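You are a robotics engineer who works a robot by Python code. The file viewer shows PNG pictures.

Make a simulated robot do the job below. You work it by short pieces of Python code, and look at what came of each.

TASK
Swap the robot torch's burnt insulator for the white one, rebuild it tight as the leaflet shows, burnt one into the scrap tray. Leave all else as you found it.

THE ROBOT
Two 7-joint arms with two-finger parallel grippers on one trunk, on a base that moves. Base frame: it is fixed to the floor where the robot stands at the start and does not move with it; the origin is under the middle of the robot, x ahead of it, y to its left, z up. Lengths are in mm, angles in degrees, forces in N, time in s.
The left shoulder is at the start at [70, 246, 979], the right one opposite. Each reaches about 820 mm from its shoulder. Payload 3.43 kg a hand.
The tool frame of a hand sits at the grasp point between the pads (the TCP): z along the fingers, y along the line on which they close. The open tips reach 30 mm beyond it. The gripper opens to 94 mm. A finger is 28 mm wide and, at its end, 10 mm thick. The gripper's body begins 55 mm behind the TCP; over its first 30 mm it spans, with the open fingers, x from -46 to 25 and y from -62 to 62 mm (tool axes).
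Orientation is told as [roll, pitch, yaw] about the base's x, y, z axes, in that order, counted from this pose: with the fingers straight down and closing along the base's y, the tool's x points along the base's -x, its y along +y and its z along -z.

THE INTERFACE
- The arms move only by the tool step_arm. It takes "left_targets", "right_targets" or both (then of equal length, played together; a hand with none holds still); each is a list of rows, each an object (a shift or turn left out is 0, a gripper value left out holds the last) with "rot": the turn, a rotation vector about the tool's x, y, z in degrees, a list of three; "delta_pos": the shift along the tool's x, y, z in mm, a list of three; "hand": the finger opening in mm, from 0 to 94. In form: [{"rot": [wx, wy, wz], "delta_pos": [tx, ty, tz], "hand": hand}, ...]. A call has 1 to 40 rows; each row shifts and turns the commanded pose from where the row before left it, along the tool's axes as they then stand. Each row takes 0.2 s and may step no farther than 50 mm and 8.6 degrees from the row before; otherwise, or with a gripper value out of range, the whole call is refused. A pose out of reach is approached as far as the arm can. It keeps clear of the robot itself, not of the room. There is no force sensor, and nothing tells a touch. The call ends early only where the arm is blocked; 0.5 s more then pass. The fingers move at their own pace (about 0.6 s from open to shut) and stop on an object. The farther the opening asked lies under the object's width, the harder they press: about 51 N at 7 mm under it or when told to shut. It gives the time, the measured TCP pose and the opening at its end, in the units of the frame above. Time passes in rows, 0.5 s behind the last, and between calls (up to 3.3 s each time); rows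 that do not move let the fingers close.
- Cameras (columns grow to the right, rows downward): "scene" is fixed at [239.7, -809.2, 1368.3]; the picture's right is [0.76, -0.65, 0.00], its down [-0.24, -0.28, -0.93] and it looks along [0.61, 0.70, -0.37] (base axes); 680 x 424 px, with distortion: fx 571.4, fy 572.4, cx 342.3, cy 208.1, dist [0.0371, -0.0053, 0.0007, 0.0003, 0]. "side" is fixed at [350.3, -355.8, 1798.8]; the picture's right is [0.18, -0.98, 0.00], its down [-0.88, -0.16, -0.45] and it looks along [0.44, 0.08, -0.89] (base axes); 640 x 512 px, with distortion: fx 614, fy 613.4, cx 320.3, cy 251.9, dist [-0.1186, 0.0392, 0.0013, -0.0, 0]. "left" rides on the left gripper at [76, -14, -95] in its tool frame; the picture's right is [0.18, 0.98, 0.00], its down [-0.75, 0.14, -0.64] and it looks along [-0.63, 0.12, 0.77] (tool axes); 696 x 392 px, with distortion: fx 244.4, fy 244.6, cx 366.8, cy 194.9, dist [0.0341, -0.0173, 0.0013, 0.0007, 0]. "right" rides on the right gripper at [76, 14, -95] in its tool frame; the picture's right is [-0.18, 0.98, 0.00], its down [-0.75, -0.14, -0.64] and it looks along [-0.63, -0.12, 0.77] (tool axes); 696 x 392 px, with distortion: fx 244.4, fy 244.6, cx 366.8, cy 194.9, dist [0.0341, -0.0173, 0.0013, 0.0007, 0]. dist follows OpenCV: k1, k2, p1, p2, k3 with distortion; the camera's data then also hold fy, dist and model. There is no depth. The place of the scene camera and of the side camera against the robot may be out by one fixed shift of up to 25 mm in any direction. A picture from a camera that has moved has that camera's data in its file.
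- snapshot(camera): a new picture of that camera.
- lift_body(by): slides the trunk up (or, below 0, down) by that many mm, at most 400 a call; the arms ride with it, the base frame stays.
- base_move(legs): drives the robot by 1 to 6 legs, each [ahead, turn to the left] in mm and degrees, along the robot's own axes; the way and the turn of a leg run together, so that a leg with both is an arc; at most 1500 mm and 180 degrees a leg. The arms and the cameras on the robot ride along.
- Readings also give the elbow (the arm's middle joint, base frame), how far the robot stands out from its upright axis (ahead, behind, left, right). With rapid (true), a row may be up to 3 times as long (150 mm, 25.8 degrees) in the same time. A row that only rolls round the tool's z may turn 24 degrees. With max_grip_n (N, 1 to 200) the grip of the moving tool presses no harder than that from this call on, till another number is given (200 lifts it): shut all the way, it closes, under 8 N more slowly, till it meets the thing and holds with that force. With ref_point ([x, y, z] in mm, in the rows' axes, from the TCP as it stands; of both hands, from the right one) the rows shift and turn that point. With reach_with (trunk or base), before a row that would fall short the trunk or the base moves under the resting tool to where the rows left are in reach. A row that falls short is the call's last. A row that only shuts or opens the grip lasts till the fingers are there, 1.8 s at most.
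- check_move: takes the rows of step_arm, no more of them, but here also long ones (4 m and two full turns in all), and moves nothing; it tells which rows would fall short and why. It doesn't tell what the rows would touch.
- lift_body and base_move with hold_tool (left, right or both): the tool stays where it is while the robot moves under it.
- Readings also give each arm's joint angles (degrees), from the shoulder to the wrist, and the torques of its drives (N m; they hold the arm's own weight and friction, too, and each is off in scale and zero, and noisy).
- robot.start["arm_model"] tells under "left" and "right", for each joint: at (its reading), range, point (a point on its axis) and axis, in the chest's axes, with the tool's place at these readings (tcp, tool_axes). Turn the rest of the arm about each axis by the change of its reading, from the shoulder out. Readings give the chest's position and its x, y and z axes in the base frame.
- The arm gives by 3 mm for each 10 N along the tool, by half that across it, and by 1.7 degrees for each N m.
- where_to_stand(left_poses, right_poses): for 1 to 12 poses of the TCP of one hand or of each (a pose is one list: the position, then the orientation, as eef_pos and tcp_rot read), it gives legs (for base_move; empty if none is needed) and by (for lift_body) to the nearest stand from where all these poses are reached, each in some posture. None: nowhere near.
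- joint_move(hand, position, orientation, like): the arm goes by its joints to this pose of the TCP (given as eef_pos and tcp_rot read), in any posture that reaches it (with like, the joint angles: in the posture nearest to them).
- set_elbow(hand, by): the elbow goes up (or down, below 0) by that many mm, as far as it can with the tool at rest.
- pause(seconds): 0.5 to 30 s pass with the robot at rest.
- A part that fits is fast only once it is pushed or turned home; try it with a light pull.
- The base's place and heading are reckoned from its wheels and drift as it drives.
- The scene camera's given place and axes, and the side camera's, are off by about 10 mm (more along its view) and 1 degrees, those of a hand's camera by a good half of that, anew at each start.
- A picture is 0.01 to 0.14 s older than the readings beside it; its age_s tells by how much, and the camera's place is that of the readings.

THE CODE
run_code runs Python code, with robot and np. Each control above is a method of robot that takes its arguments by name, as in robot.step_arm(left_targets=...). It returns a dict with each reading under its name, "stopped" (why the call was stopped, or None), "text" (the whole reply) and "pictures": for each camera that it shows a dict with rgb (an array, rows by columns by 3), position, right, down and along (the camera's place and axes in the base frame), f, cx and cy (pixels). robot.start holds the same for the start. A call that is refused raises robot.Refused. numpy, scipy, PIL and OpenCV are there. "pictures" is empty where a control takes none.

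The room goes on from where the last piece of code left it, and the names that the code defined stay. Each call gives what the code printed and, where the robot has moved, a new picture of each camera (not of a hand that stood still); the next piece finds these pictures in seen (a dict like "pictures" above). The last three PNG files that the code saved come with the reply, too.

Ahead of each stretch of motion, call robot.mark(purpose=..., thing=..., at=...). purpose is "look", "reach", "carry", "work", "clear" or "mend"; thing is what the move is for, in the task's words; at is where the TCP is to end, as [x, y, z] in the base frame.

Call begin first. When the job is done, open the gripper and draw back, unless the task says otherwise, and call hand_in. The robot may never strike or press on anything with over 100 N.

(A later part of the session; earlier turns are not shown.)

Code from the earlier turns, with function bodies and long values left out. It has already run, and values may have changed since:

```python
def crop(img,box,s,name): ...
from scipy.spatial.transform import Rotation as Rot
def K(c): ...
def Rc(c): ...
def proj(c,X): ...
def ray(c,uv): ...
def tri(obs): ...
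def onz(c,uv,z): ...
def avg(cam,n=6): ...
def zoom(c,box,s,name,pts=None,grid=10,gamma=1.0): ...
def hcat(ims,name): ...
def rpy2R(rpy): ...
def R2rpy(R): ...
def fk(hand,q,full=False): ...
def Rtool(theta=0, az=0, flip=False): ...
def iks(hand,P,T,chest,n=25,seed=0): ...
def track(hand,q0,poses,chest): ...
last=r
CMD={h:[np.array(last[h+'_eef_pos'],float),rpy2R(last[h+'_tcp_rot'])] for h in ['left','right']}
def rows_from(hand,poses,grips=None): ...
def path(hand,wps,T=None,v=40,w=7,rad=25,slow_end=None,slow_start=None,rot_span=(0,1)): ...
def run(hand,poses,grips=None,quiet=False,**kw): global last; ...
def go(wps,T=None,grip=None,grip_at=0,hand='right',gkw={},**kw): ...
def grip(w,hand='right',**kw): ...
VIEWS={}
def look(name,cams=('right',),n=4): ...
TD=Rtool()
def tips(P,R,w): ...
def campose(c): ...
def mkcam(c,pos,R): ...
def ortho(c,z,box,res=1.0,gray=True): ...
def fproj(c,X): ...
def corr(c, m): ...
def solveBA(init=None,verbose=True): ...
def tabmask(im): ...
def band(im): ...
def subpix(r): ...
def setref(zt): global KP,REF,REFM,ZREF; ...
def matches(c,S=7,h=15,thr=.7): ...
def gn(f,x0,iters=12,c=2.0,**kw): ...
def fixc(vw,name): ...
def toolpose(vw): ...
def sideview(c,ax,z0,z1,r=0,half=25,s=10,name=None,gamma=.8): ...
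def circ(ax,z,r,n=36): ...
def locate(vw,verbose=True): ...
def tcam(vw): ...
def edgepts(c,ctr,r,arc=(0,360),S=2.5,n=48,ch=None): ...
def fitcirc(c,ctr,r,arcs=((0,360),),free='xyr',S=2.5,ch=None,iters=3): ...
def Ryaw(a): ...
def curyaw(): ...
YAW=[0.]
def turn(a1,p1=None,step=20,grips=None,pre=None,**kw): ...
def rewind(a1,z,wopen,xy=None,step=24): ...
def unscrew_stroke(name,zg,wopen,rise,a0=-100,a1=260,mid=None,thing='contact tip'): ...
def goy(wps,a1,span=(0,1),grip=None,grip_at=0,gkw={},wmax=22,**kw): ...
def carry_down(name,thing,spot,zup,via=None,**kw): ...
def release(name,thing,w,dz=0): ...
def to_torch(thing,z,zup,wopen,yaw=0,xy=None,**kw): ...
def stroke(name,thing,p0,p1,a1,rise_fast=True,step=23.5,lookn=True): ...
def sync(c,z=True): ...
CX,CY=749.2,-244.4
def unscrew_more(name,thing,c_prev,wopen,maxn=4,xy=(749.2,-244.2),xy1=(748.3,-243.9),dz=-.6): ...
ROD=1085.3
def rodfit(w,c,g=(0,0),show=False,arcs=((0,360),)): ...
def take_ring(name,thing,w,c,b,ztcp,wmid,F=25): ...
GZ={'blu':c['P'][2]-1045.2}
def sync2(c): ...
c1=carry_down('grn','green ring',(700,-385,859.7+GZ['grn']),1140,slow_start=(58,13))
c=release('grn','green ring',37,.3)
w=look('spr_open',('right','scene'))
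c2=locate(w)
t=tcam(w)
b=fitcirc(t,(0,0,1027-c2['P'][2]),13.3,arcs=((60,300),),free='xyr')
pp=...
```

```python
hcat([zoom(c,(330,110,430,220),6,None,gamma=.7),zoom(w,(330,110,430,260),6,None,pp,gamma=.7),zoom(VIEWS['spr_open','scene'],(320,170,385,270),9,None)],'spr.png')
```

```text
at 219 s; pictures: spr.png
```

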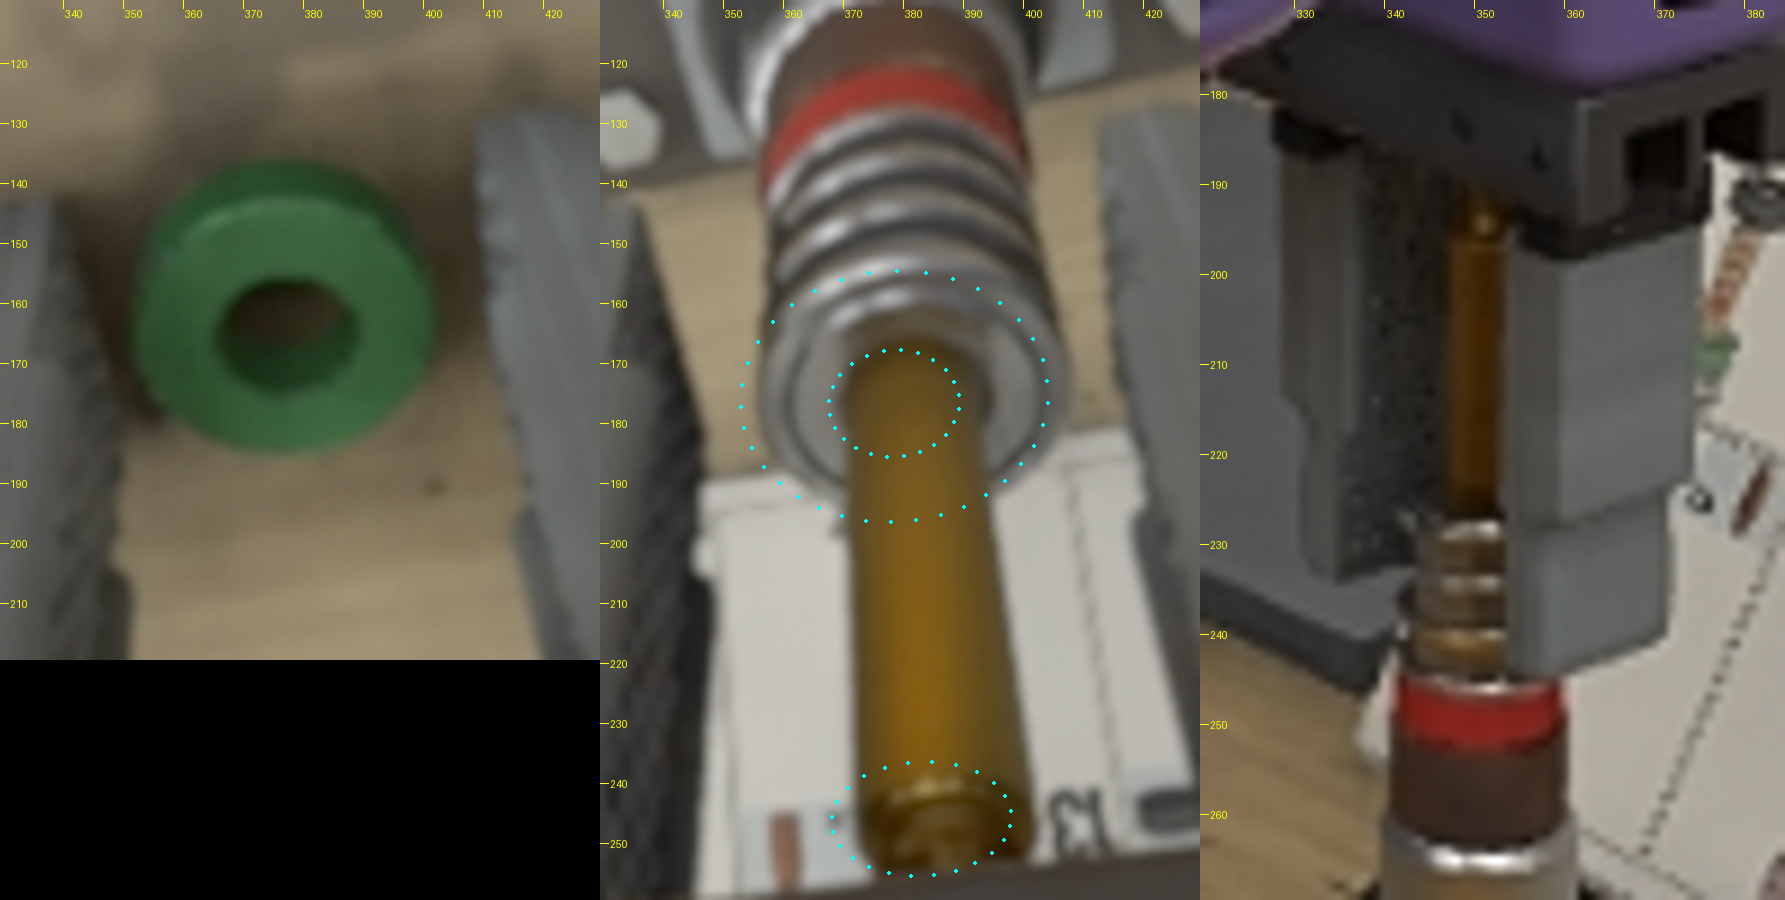

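```python
CMD['right'][0]=np.array([CX-.2,CY-1.3,c2['P'][2]])
p=np.array([CX,CY,1038.0]); run('right',[(p,TD)]*2,[33,0],max_grip_n=25)
c=locate(look('spr_grip',('right','scene')))
GZ['spr']=c['P'][2]-997.0; print(GZ)
c1=carry_down('spr','spring',(762,-395,859.7+GZ['spr']),1150,slow_start=(90,14))
s=fixc(VIEWS['spr_down','scene'],'scene')
hcat([zoom(c,(330,110,430,220),7,None,gamma=.7),zoom(c1,(330,110,430,220),7,None,gamma=.7),sideview(s,np.array([CX,CY]),955,1032,14,s=10)],'spr2.png')
```

```text
t=220.3 n=2 cmd [ 749.2 -244.4 1038. ] err [0.5 0.  2.2] rot [-0.1  0.   0. ] w 26.9 q [ 116.   50.   65.   97.  -43. -101.   74.] chest z 1177.5 tau [14.22, -2.53, 8.13, -1.67, 0.04, -0.13, -0.01]
locate n 25 rms 0.12 P [ 748.78 -244.19 1037.95] rpy [ 0.1   0.08 -0.09] | camdata [ 747.98 -245.31 1039.27] [0.03 0.02 0.03] | meas [ 749.7 -244.4 1040.2] | cmd [ 749.2 -244.4 1038. ]
{'blu': np.float64(31.651613834610544), 'gry': np.float64(32.18976116835188), 'grn': np.float64(30.72835559014743), 'spr': np.float64(40.950080857739295)}
t=224.6 n=19 cmd [ 762.   -395.    900.65] err [-0.5  -1.    2.05] rot [-0.1  0.   0. ] w 26.9 q [100.  61.  62.  86. -59. -86.  47.] chest z 1178.1 tau [13.04, -1.87, 7.9, -0.97, -0.06, -0.06, -0.05]
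locate n 3 rms 0.14 P [ 760.11 -394.22  902.56] rpy [0.02 0.15 0.  ] | camdata [ 761.29 -395.28  902.27] [ 0.08  0.01 -0.  ] | meas [ 761.5 -396.   902.7] | cmd [ 762.   -395.    900.65]
at 225 s; pictures: scene, right, side, spr2.png
```

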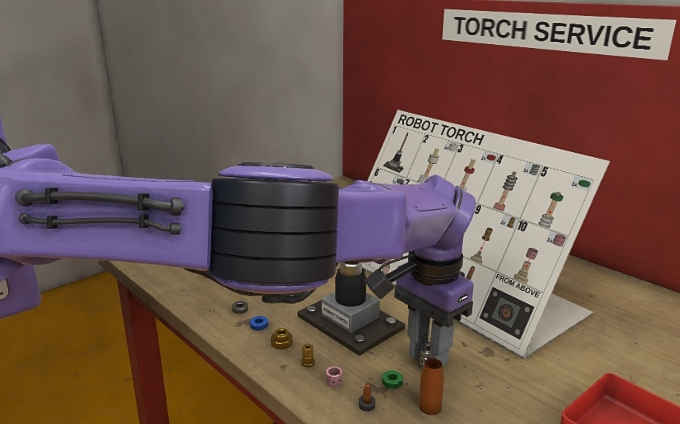

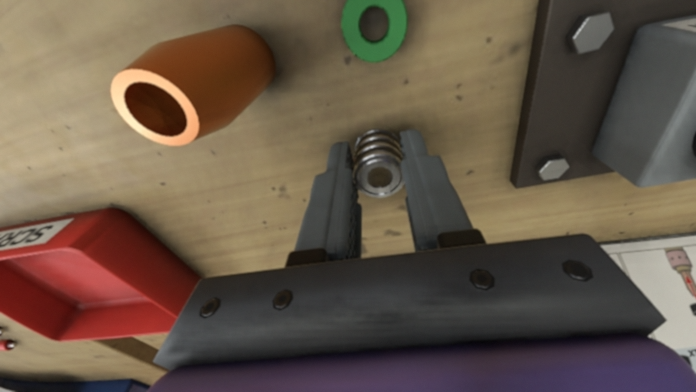

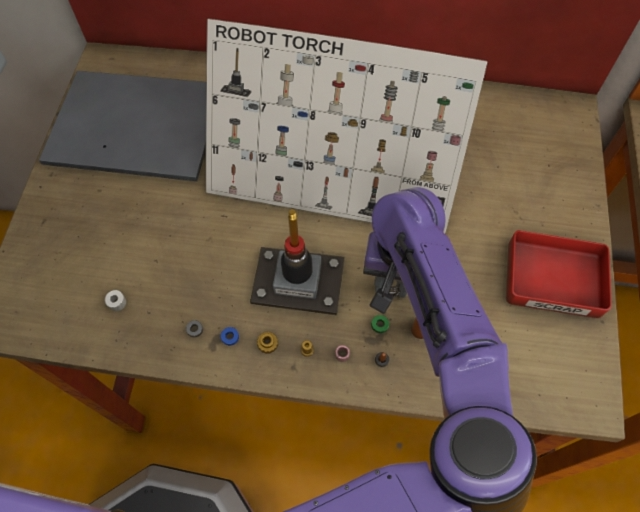

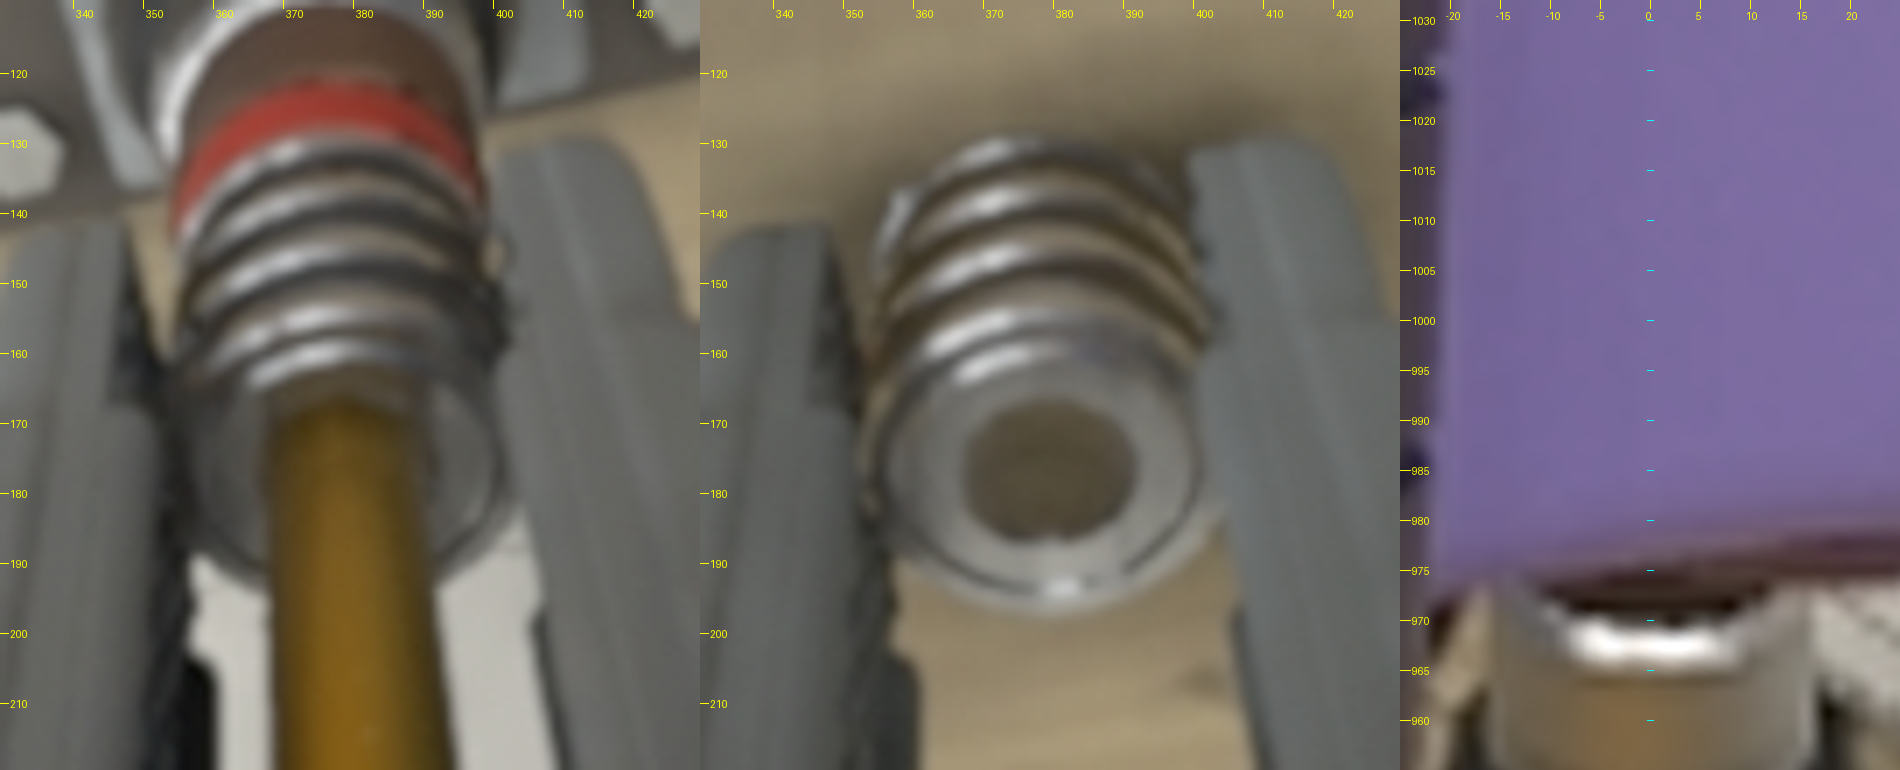

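```python
go([CMD['right'][0]-[0,0,1.8]])
c=locate(look('spr_down2'))
c=release('spr','spring',37,.3); sync2(c)
zoom(c,(330,110,430,220),6,'a.png',gamma=.7)
TH=30
TT=Rtool(TH,0,True); print(TT)
def tcp_for(ctr,d,lift):
    """TCP for the tilted hand: pad corner d mm on the robot's side of the part's axis, lift mm above ctr (part's bottom centre)"""
    corner=np.array([ctr[0]-d,ctr[1],ctr[2]+lift]); return corner-TT@np.array([-14.,0,30])
print(tcp_for((CX,CY,988),4,1.5))
ch=np.array(last['chest position'])
poses=[(np.array([762,-395,1000.]),Ryaw(30)),(np.array([720,-330,1100.]),Ryaw(90)),(np.array([700,-244,1130.]),Rtool(15,0,True)@Rot.from_euler('z',40,degrees=True).as_matrix()),(tcp_for((CX,CY,1100),4,1.5),TT),(tcp_for((CX,CY,970),4,1.5),TT),(tcp_for((705,-95,860),4,1.5),TT),(tcp_for((657,38,860),4,1.5),TT),(tcp_for((749,-244,1100),4,1.5),TT),(tcp_for((810,-650,865),4,1.5),TT)]
for r in track('right',last['right_joint angles'],poses,ch): print('  ',r[0].round(),round(r[1],3),round(r[2],2),r[3].round())
```

```text
t=225.0 n=1 cmd [ 762.   -395.    898.85] err [-0.3  -1.2   3.45] rot [-0.1  0.   0. ] w 26.9 q [100.  61.  62.  86. -59. -85.  47.] chest z 1178.1 tau [12.28, -1.9, 7.31, -0.86, -0.03, -0.04, -0.05]
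locate n 2 rms None P [ 761.45 -395.56  901.82] rpy [ 0.08 -0.03  0.01] | camdata [ 761.45 -395.56  901.82] [ 0.08 -0.03  0.01] | meas [ 761.7 -396.2  902.3] | cmd [ 762.   -395.    898.85]
t=226.0 n=2 cmd [ 762.   -395.    899.15] err [0.6  0.9  1.15] rot [-0.1  0.   0. ] w 36.8 q [100.  61.  62.  86. -59. -85.  47.] chest z 1178.1 tau [13.53, -1.38, 7.95, -0.97, 0.05, -0.1, -0.05]
locate n 3 rms 0.06 P [ 760.88 -394.35  899.89] rpy [-0.01 -0.01 -0.11] | camdata [ 761.08 -393.43  900.17] [ 0.08 -0.06 -0.12] | meas [ 762.6 -394.1  900.3] | cmd [ 762.   -395.    899.15]
sync [-1.12  0.65  0.75]
[[ 0.87  0.    0.5 ]
 [ 0.   -1.    0.  ]
 [ 0.5   0.   -0.87]]
[ 742.32 -244.4  1022.48]
   [ 109.   64.   67.   88.  -50. -102.   24.] 0.0 0.46 [ 442. -494. 1217.]
   [ 117.   64.   75.  100.  -36. -120.  -14.] 0.0 0.47 [ 432. -495. 1240.]
   [ 114.   63.   86.  116.  -48. -112.  -51.] 0.0 0.47 [ 437. -492. 1241.]
   [ 107.   65.   92.  118.  -68. -101.  -95.] 0.001 0.45 [ 438. -495. 1224.]
   [ 94.  67.  84. 123. -91. -84. -95.] 0.001 0.45 [ 433. -502. 1185.]
   [  84.   40.   75.  120. -109.  -89.  -64.] 0.001 0.44 [ 531. -412. 1144.]
   [  83.   14.   76.  111. -101. -101.  -45.] 0.0 0.45 [ 578. -288. 1137.]
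   [ 107.   65.   92.  118.  -68. -101.  -95.] 0.0 0.45 [ 438. -495. 1223.]
   [  59.   69.  116.   51.  -67.  -62. -172.] 0.087 0.28 [ 410. -508. 1123.]
at 226 s; pictures: scene, right, side, a.png
```

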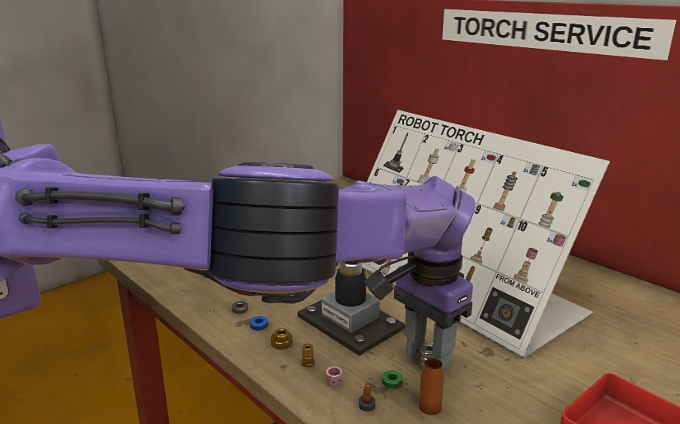

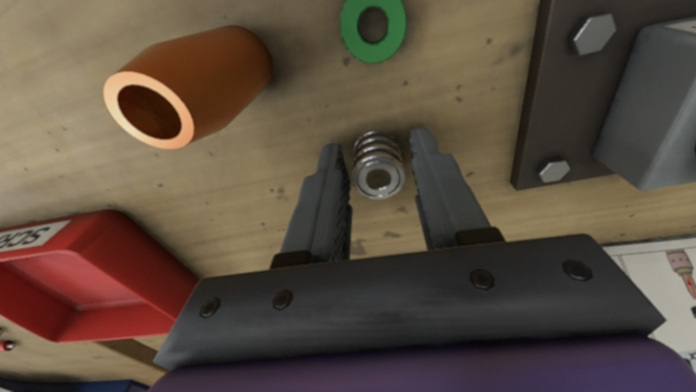

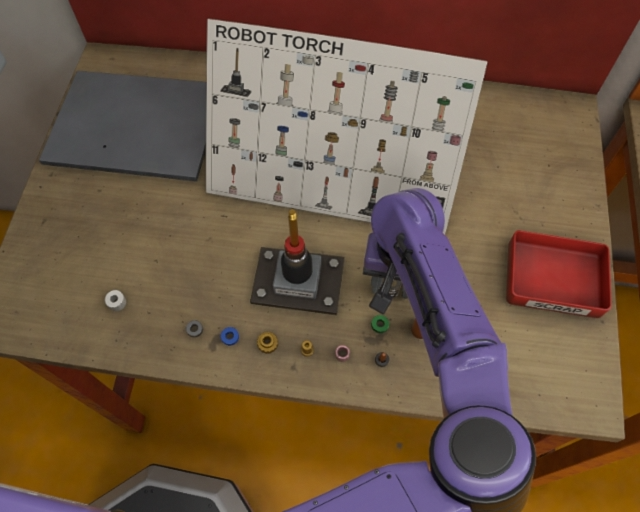

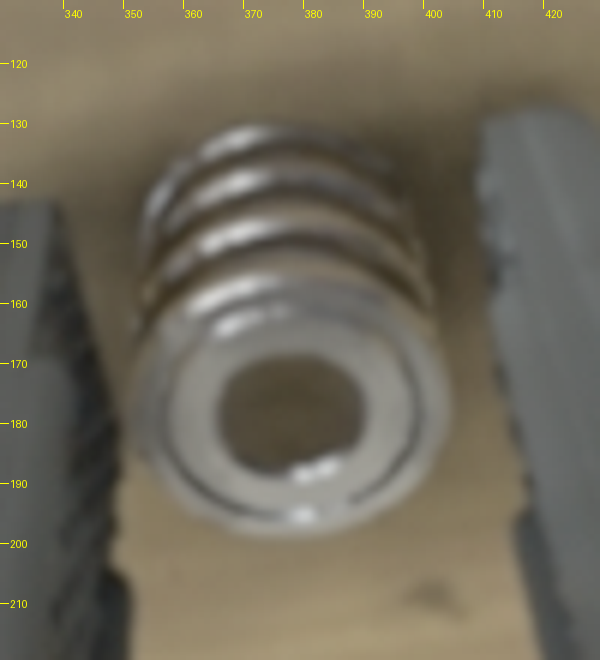

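```python
def Ro(yaw,th=0,az=0): return Rot.from_euler('z',az,degrees=True).as_matrix()@Rot.from_euler('y',-th,degrees=True).as_matrix()@Ryaw(yaw)
ORI=[0.,0.,0.]
def goo(wps,o1,span=(0,1),grip=None,grip_at=0,gkw={},wmax=8.3,dry=False,**kw):
    o0=np.array([YAW[0],ORI[1],ORI[2]]); o1=np.array(o1,float); P0=CMD['right'][0]
    ps=path('right',wps,None,**kw); P=np.array([P0]+[p for p,_ in ps]); S=np.r_[0,np.cumsum(np.linalg.norm(np.diff(P,axis=0),axis=1))]
    fine=path('right',wps,None,**{**kw,'v':3,'slow_end':None,'slow_start':None}); F=np.array([P0]+[p for p,_ in fine]); SF=np.r_[0,np.cumsum(np.linalg.norm(np.diff(F,axis=0),axis=1))]
    s=np.linspace(0,1,601); tt=np.interp(s,S/S[-1],np.arange(len(S))); f=np.clip((s-span[0])/(span[1]-span[0]),0,1); O=o0+(o1-o0)*f[:,None]
    Rs=Rot.from_matrix([Ro(*o) for o in O]); da=np.degrees((Rs[1:]*Rs[:-1].inv()).magnitude())
    dt=np.maximum(np.diff(tt),da/wmax); tt=np.r_[0,np.cumsum(dt)]; n=int(np.ceil(tt[-1]-1e-6)); out=[]
    for t in np.linspace(0,tt[-1],n+1)[1:]:
        si=np.interp(t,tt,s); out.append((np.array([np.interp(si,SF/SF[-1],F[:,k]) for k in range(3)]),Ro(*[np.interp(si,s,O[:,k]) for k in range(3)])))
    if dry: return out
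    g=None
    if grip is not None: g=[None]*n; g[min(n-1,int(grip_at*n))]=grip
    r=run('right',out,g,**gkw); YAW[0]=o1[0]; ORI[:]=list(o1); return r
assert np.allclose(Ro(180,30),TT)
Gred=tcp_for((CX,CY,988),4,1.8); zt=TT[:,2]
wps=[(761,-394,1030),(680,-300,1150),Gred-130*zt,Gred-30*zt]
kw=dict(span=(.1,.78),rad=[60,50,25],slow_start=(30,16),slow_end=(40,14),v=45)
ps=goo(wps,(180,30,0),dry=True,**kw)
# clearance of hand points to the rod
HP=np.array([[x,y,z] for x in(-46,25) for y in(-62,0,62) for z in(-55,-115)]+[[x,y,30] for x in(-14,14) for y in(-31,31)]+[[x,y,z] for x in(58,96) for y in(-5,35) for z in(-78,-125)])
def clr(ps):
    out=[]
    for p,R in ps:
        W=p+HP@R.T; dz=np.maximum(W[:,2]-1086,0); out.append(np.sqrt(np.sum((W[:,:2]-[CX,CY])**2,1)+dz**2).min())
    return np.round(out)
print(len(ps),clr(ps)); print(robot.check_move(right_targets=rows_from('right',ps))['text'])
robot.mark(purpose='reach',thing='red ring',at=[float(a) for a in Gred])
goo(wps,(180,30,0),grip=42,grip_at=.4,**kw)
w=look('red_pre',('right','scene','side')); c2=locate(w)
pp=fproj(c2,np.r_[circ((CX,CY),997,13.7),circ((CX,CY),ROD,4.2,18)])
hcat([zoom(w,(290,40,470,260),5,None,pp,gamma=.7),zoom(VIEWS['red_pre','scene'],(270,90,400,290),5.5,None)],'a.png')
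```

```text
30 [89. 89. 90. 92. 82. 76. 71. 68. 70. 75. 84. 87. 85. 88. 84. 73. 63. 56. 55. 58. 61. 57. 55. 55. 53. 39. 34. 32. 31. 31.]
every row is in reach
t=232.5 n=30 cmd [ 727.32 -244.4  1048.76] err [ 1.58  0.4  -0.76] rot [-0.17 -0.    0.1 ] w 41.9 q [102.  68.  84. 126. -83. -90. -94.] chest z 1180.0 tau [10.04, -1.38, 7.87, -0.73, -0.49, -0.05, -0.04]
locate n 41 rms 0.11 P [ 726.24 -243.07 1047.56] rpy [   0.46   30.1  -179.78] | camdata [ 727.5  -244.98 1048.66] [   0.47   29.92 -179.72] | meas [ 728.9 -244.  1048. ] | cmd [ 727.32 -244.4  1048.76]
at 233 s; pictures: scene, right, side, a.png
```

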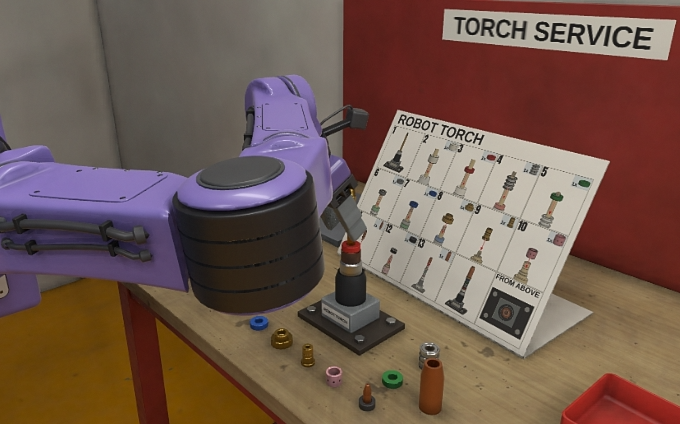

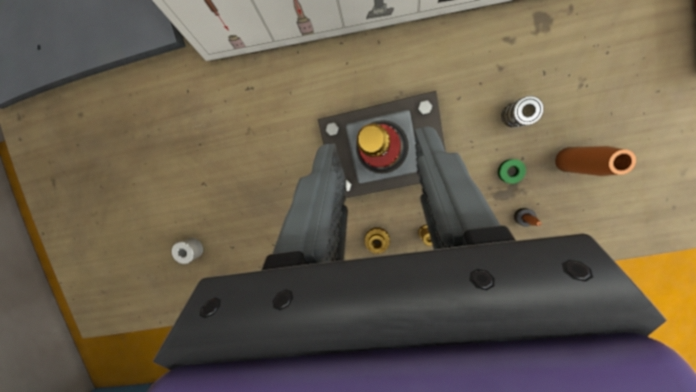

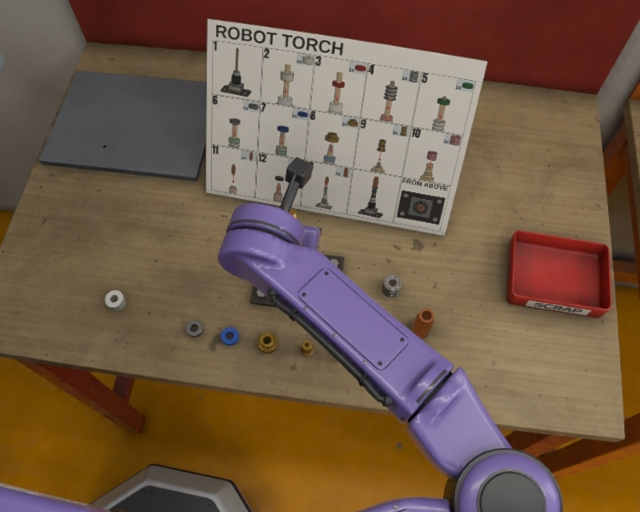

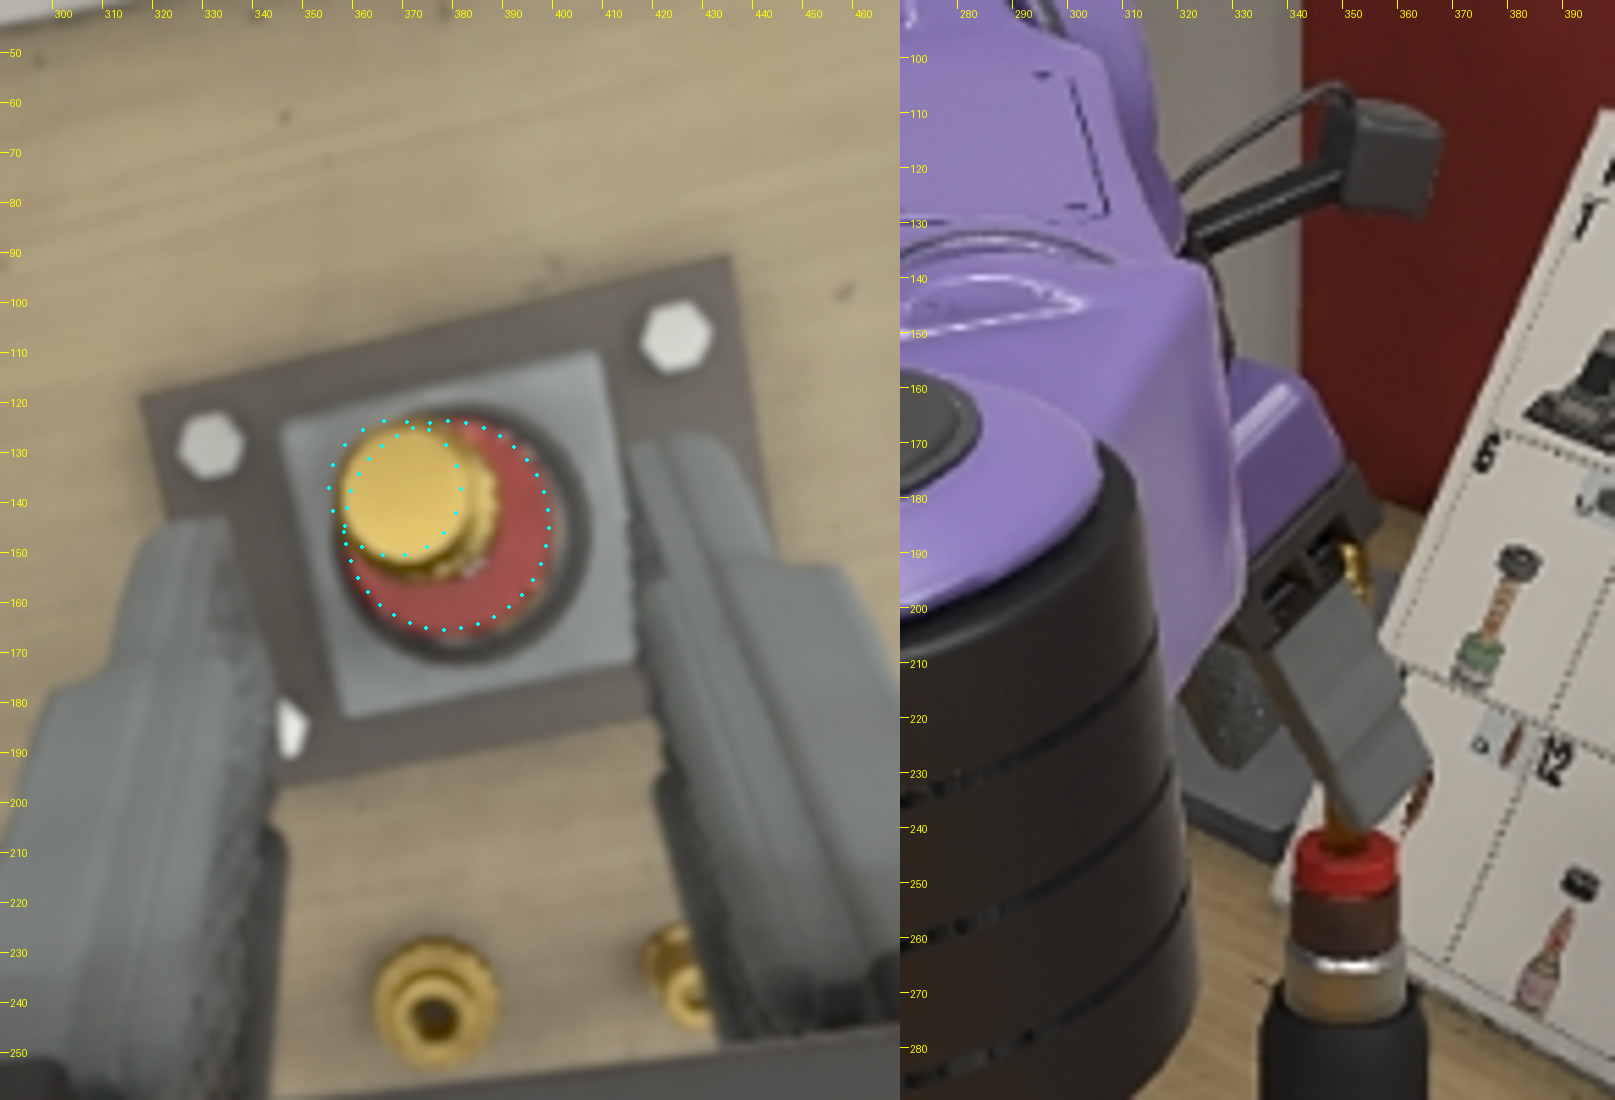

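```python
def tipbox(P,R,w,th=10): return np.array([P+R@np.array([sx*14,sy*(w/2+o),30]) for sy in(-1,1) for o in(0,th) for sx in(1,-1)])
s=fixc(VIEWS['red_pre','scene'],'scene')
pp=fproj(s,np.r_[tipbox(c2['P'],c2['R'],41.9),circ((CX,CY),997,13.7),circ((CX,CY),988,13.7)[14:32]])
s2_=fixc(VIEWS['grn_open','scene'],'scene'); cc=locate(VIEWS['grn_open','right'])
pp2=fproj(s2_,np.r_[tipbox(cc['P'],cc['R'],40.3),circ((CX,CY),988,13.7)[14:32]])
hcat([zoom(s,(315,205,375,262),14,None,pp,gamma=.7),zoom(s2_,(315,205,380,262),14,None,pp2,gamma=.7)],'a.png')
t=tcam(w); b=fitcirc(t,(21,-2,ROD-c2['P'][2]),4.2,free='xyr',S=3); print(b[:2])
b=fitcirc(t,(22,-2,997-c2['P'][2]),13.7,arcs=((150,330),),free='xyr',S=2); print(b[:2])
```

```text
locate n 31 rms 0.39 P [ 749.93 -243.06 1060.02] rpy [ 0.12 -0.16 -0.11] | camdata [ 749.07 -243.86 1058.96] [ 0.11 -0.22  0.05] | meas [ 750.3 -243.6 1059.9] | cmd [ 749.2 -244.4 1059. ]
(array([22.46, -2.19, 37.74,  4.05]), 0.031042431475838406)
(array([ 21.8 ,  -2.77, -50.56,  14.06]), 0.2571020542353981)
at 233 s; pictures: a.png
```

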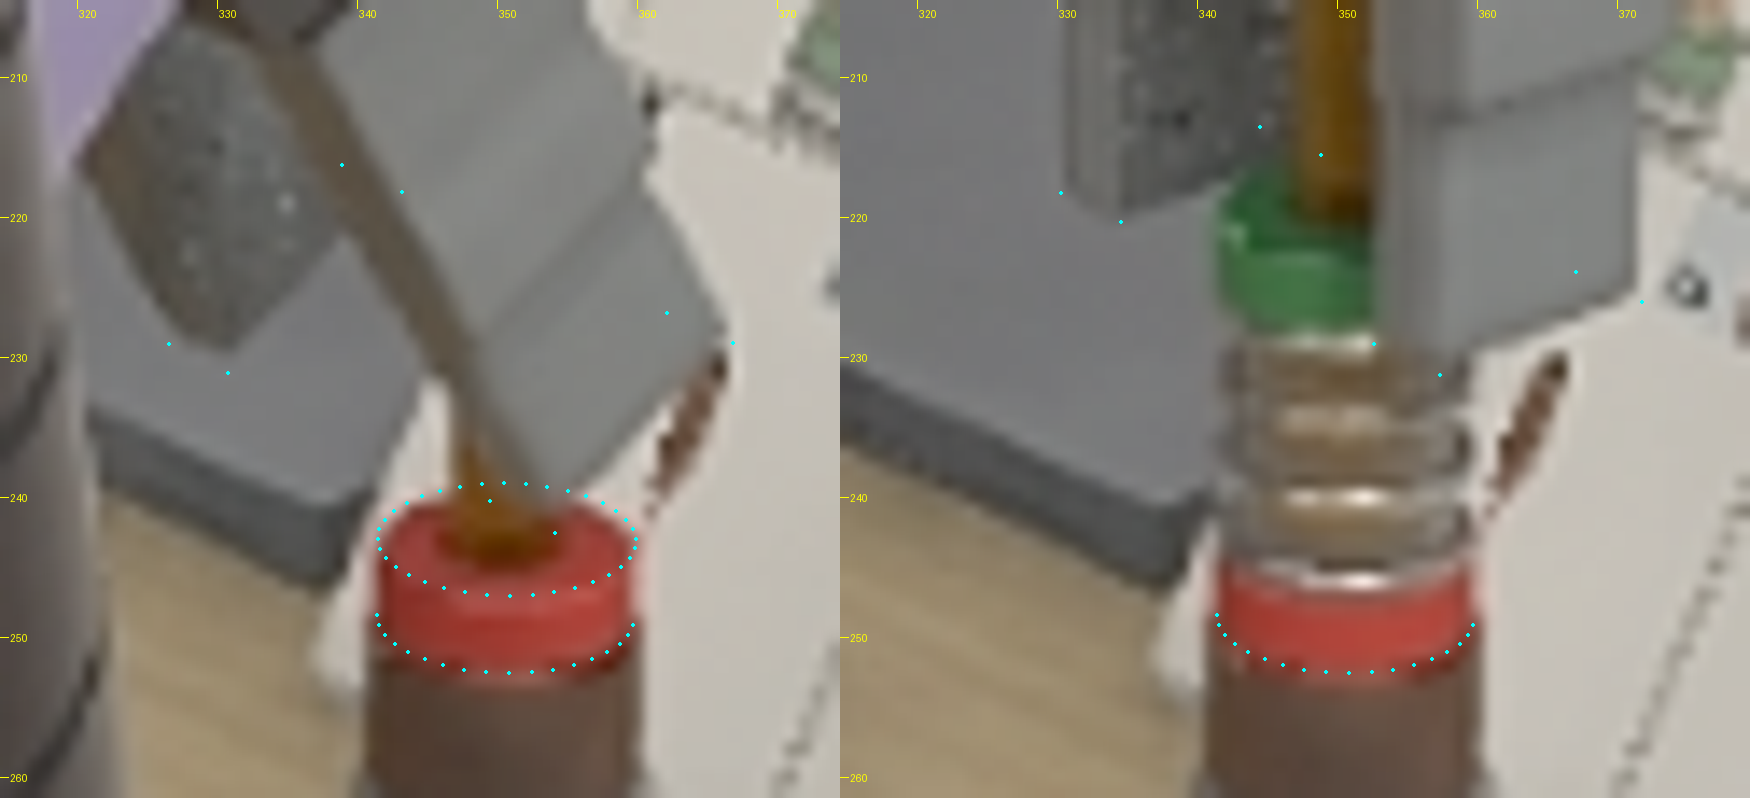

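```python
def roterr(c): return Rot.from_matrix(c['R']@CMD['right'][1].T).as_rotvec(degrees=True)
print(roterr(c2))
CMD['right'][0]=np.array([CX-22.5,CY+2.1,1047.7]); CMD['right'][1]=Rot.from_rotvec([-.28,0,0],degrees=True).as_matrix()@TT
Gred=tcp_for((CX,CY,988),3.2,.6)
robot.mark(purpose='reach',thing='red ring',at=[float(a) for a in Gred])
go([Gred],TT,v=9,grip=36)
w=look('red_open',('right','scene')); c2=locate(w); print(roterr(c2))
t=tcam(w); b=fitcirc(t,(CX-Gred[0],0,ROD-c2['P'][2]),4.05,free='xyr',S=4); print(b[:2],'want',CX-Gred[0])
s=fixc(VIEWS['red_open','scene'],'scene')
pp=fproj(s,np.r_[tipbox(c2['P'],c2['R'],36),circ((CX,CY),988,13.7)[14:32]])
hcat([zoom(w,(290,90,470,270),5,None,b[2],gamma=.7),zoom(s,(320,215,385,275),14,None,pp,gamma=.7)],'a.png')
```

```text
[-0.39 -0.1  -0.01]
t=234.0 n=4 cmd [ 743.12 -244.4  1021.58] err [ 3.18 -1.1   1.82] rot [ 0.09 -0.1   0.05] w 36.0 q [ 99.  67.  82. 122. -88. -85. -96.] chest z 1180.0 tau [10.68, -0.82, 8.43, -0.1, -0.43, -0.03, 0.01]
locate n 38 rms 0.14 P [ 743.55 -245.46 1021.64] rpy [   0.15   30.2  -179.94] | camdata [ 744.57 -247.91 1023.38] [   0.16   30.05 -179.88] | meas [ 746.3 -245.5 1023.4] | cmd [ 743.12 -244.4  1021.58]
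[-0.13 -0.2  -0.02]
(array([ 5.23,  0.36, 63.66,  4.05]), 0.02461731845353521) want 6.075644347017942
at 234 s; pictures: scene, right, side, a.png
```

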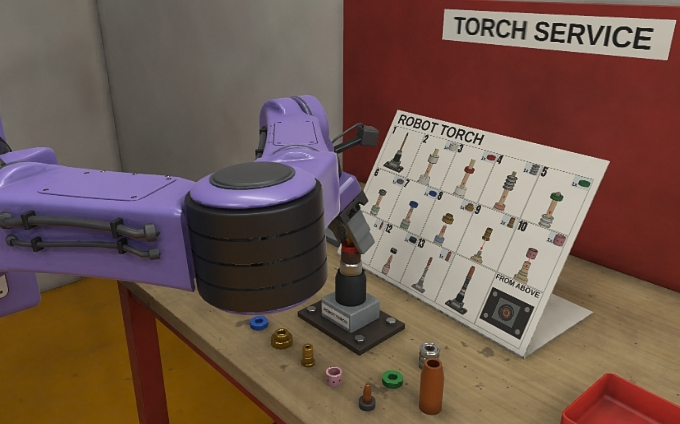

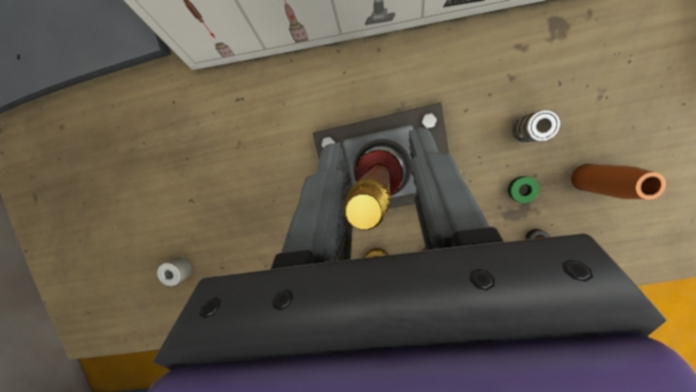

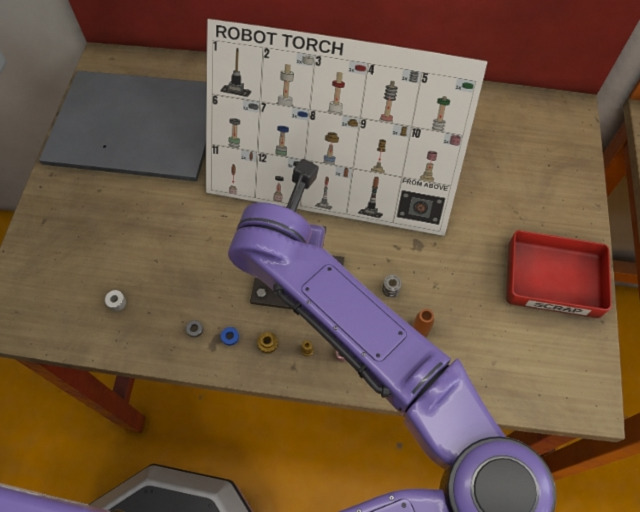

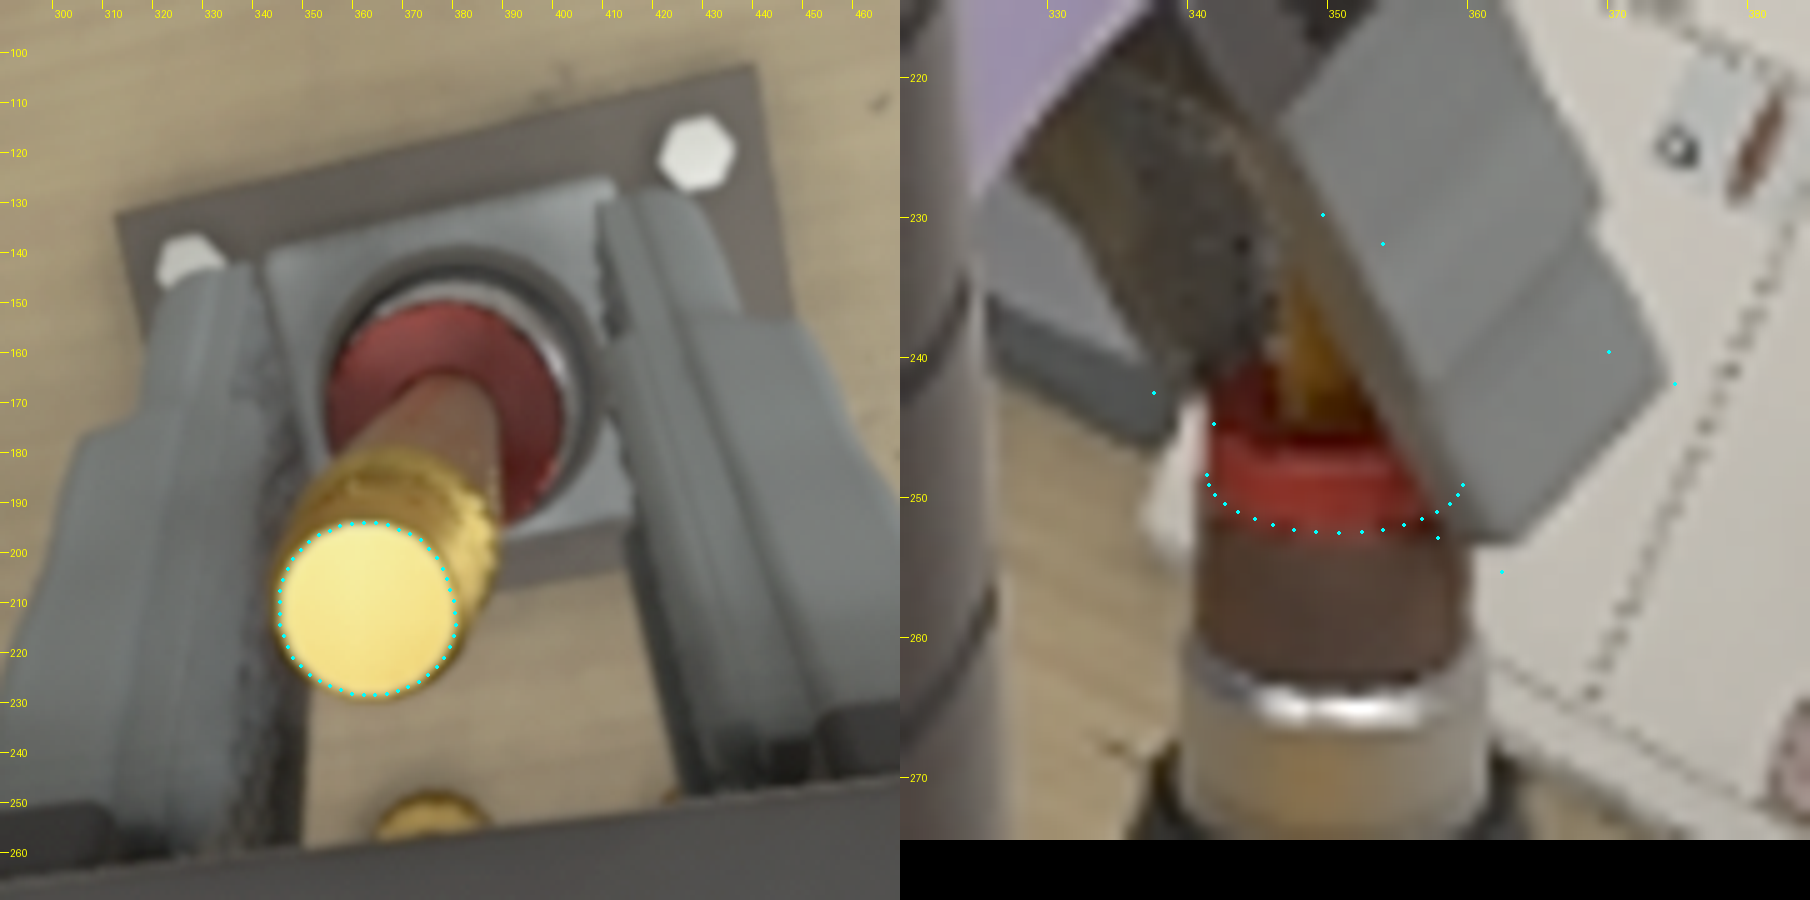

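```python
p=CMD['right'][0]+[-.6,.2,-1.0]
run('right',[(p,TT)]*2,[31,0],max_grip_n=22)
w=look('red_grip',('right','scene')); c2=locate(w); print(roterr(c2))
t=tcam(w); b=fitcirc(t,(6,0,ROD-c2['P'][2]),4.05,free='xyr',S=4); print(b[:2])
s=fixc(VIEWS['red_grip','scene'],'scene')
pp=fproj(s,np.r_[tipbox(c2['P'],c2['R'],27),circ((CX,CY),988,13.7)[14:32]])
hcat([zoom(w,(290,90,470,270),5,None,b[2],gamma=.7),zoom(s,(320,215,385,275),14,None,pp,gamma=.7)],'a.png')
```

```text
t=234.9 n=2 cmd [ 742.52 -244.2  1020.58] err [ 3.18 -0.9   0.82] rot [ 0.09 -0.2   0.05] w 27.0 q [ 99.  67.  82. 122. -88. -85. -96.] chest z 1180.0 tau [11.19, -0.46, 8.2, -0.17, -0.41, -0.08, -0.03]
locate n 39 rms 0.16 P [ 742.8  -244.93 1020.55] rpy [   0.09   30.24 -179.98] | camdata [ 743.95 -246.94 1020.47] [   0.24   30.04 -179.85] | meas [ 745.7 -245.1 1021.4] | cmd [ 742.52 -244.2  1020.58]
[-0.08 -0.24 -0.03]
(array([ 5.92, -0.14, 64.75,  4.06]), 0.03330412841054198)
at 235 s; pictures: scene, right, side, a.png
```

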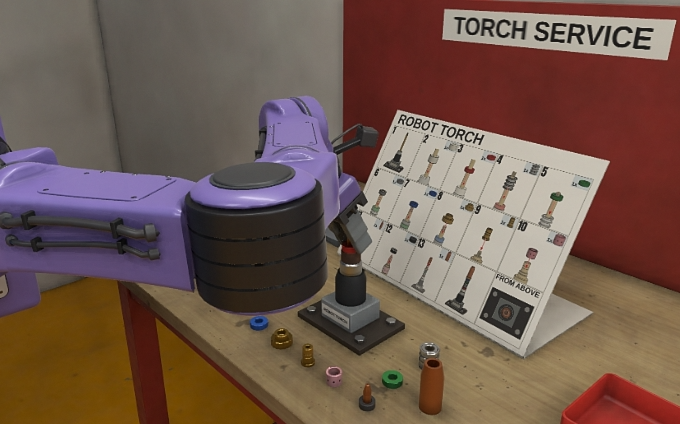

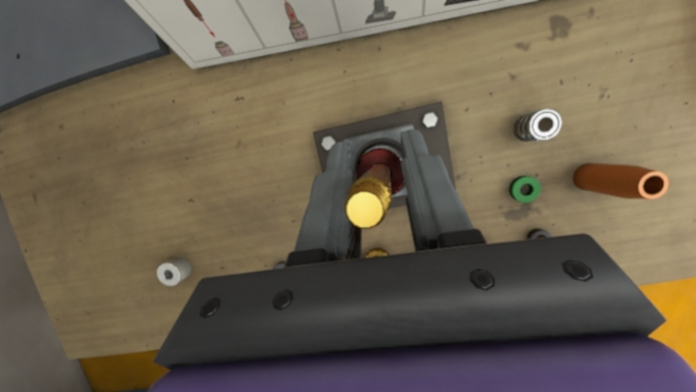

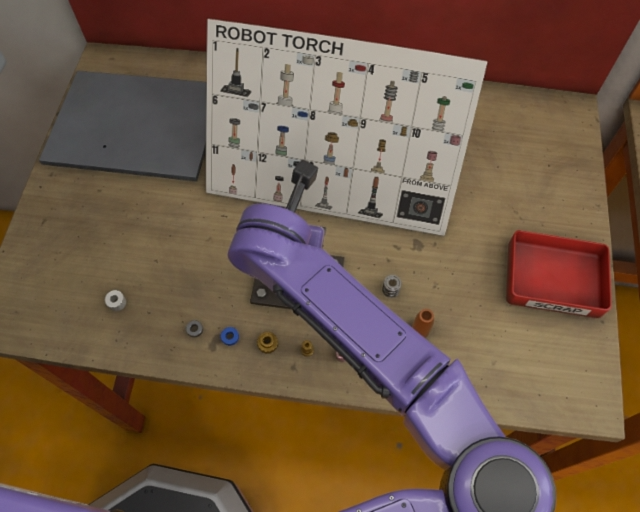

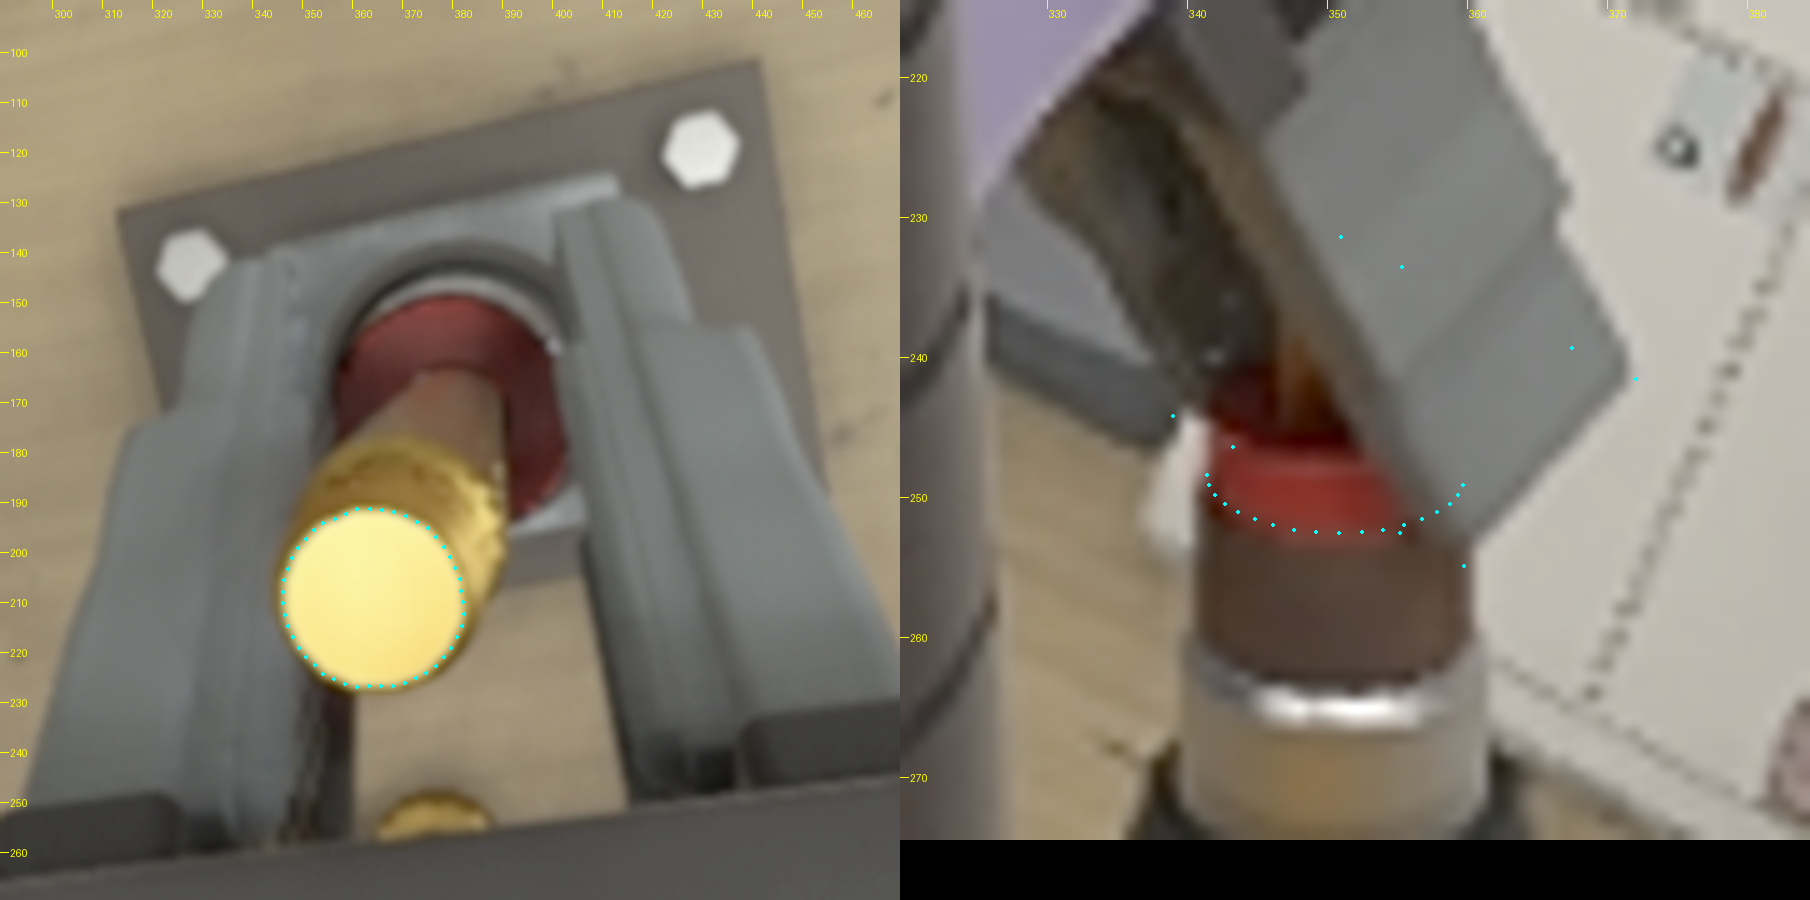

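```python
GZ['red']=c2['P'][2]-987.7
p=CMD['right'][0]+[0,0,90]
robot.mark(purpose='carry',thing='red ring',at=[float(a) for a in p])
go([p],v=12)
w=look('red_up',('right','scene')); c3=locate(w); print(roterr(c3))
t=tcam(w); b=fitcirc(t,(6,0,ROD-c3['P'][2]),4.05,free='xy',S=2.5); print(b[:2])
b2=fitcirc(t,(6,0,9-GZ['red']),6.3,free='xyr',S=2); print(b2[:2])
s=fixc(VIEWS['red_up','scene'],'scene')
hcat([zoom(w,(340,130,420,210),10,None,np.r_[b[2],b2[2]],gamma=.7),zoom(s,(320,160,385,275),7,None,gamma=.7)],'a.png')
```

```text
t=237.1 n=8 cmd [ 742.52 -244.2  1110.58] err [-0.82 -1.1   0.82] rot [ 0.09 -0.2   0.05] w 26.8 q [109.  66.  87. 120. -72. -96. -96.] chest z 1176.4 tau [11.49, -2.12, 8.36, -1.57, -0.32, -0.26, 0.0]
locate n 46 rms 0.12 P [ 740.46 -244.96 1110.29] rpy [  0.07  30.23 180.  ] | camdata [ 741.07 -247.05 1110.69] [   0.14   30.04 -179.95] | meas [ 741.7 -245.3 1111.4] | cmd [ 742.52 -244.2  1110.58]
[-0.06 -0.23 -0.04]
(array([  8.16,  -0.02, -24.99,   4.05]), 0.08722777846620833)
(array([  6.37,  -0.43, -23.85,   5.66]), 0.11540839696287275)
at 237 s; pictures: scene, right, side, a.png
```

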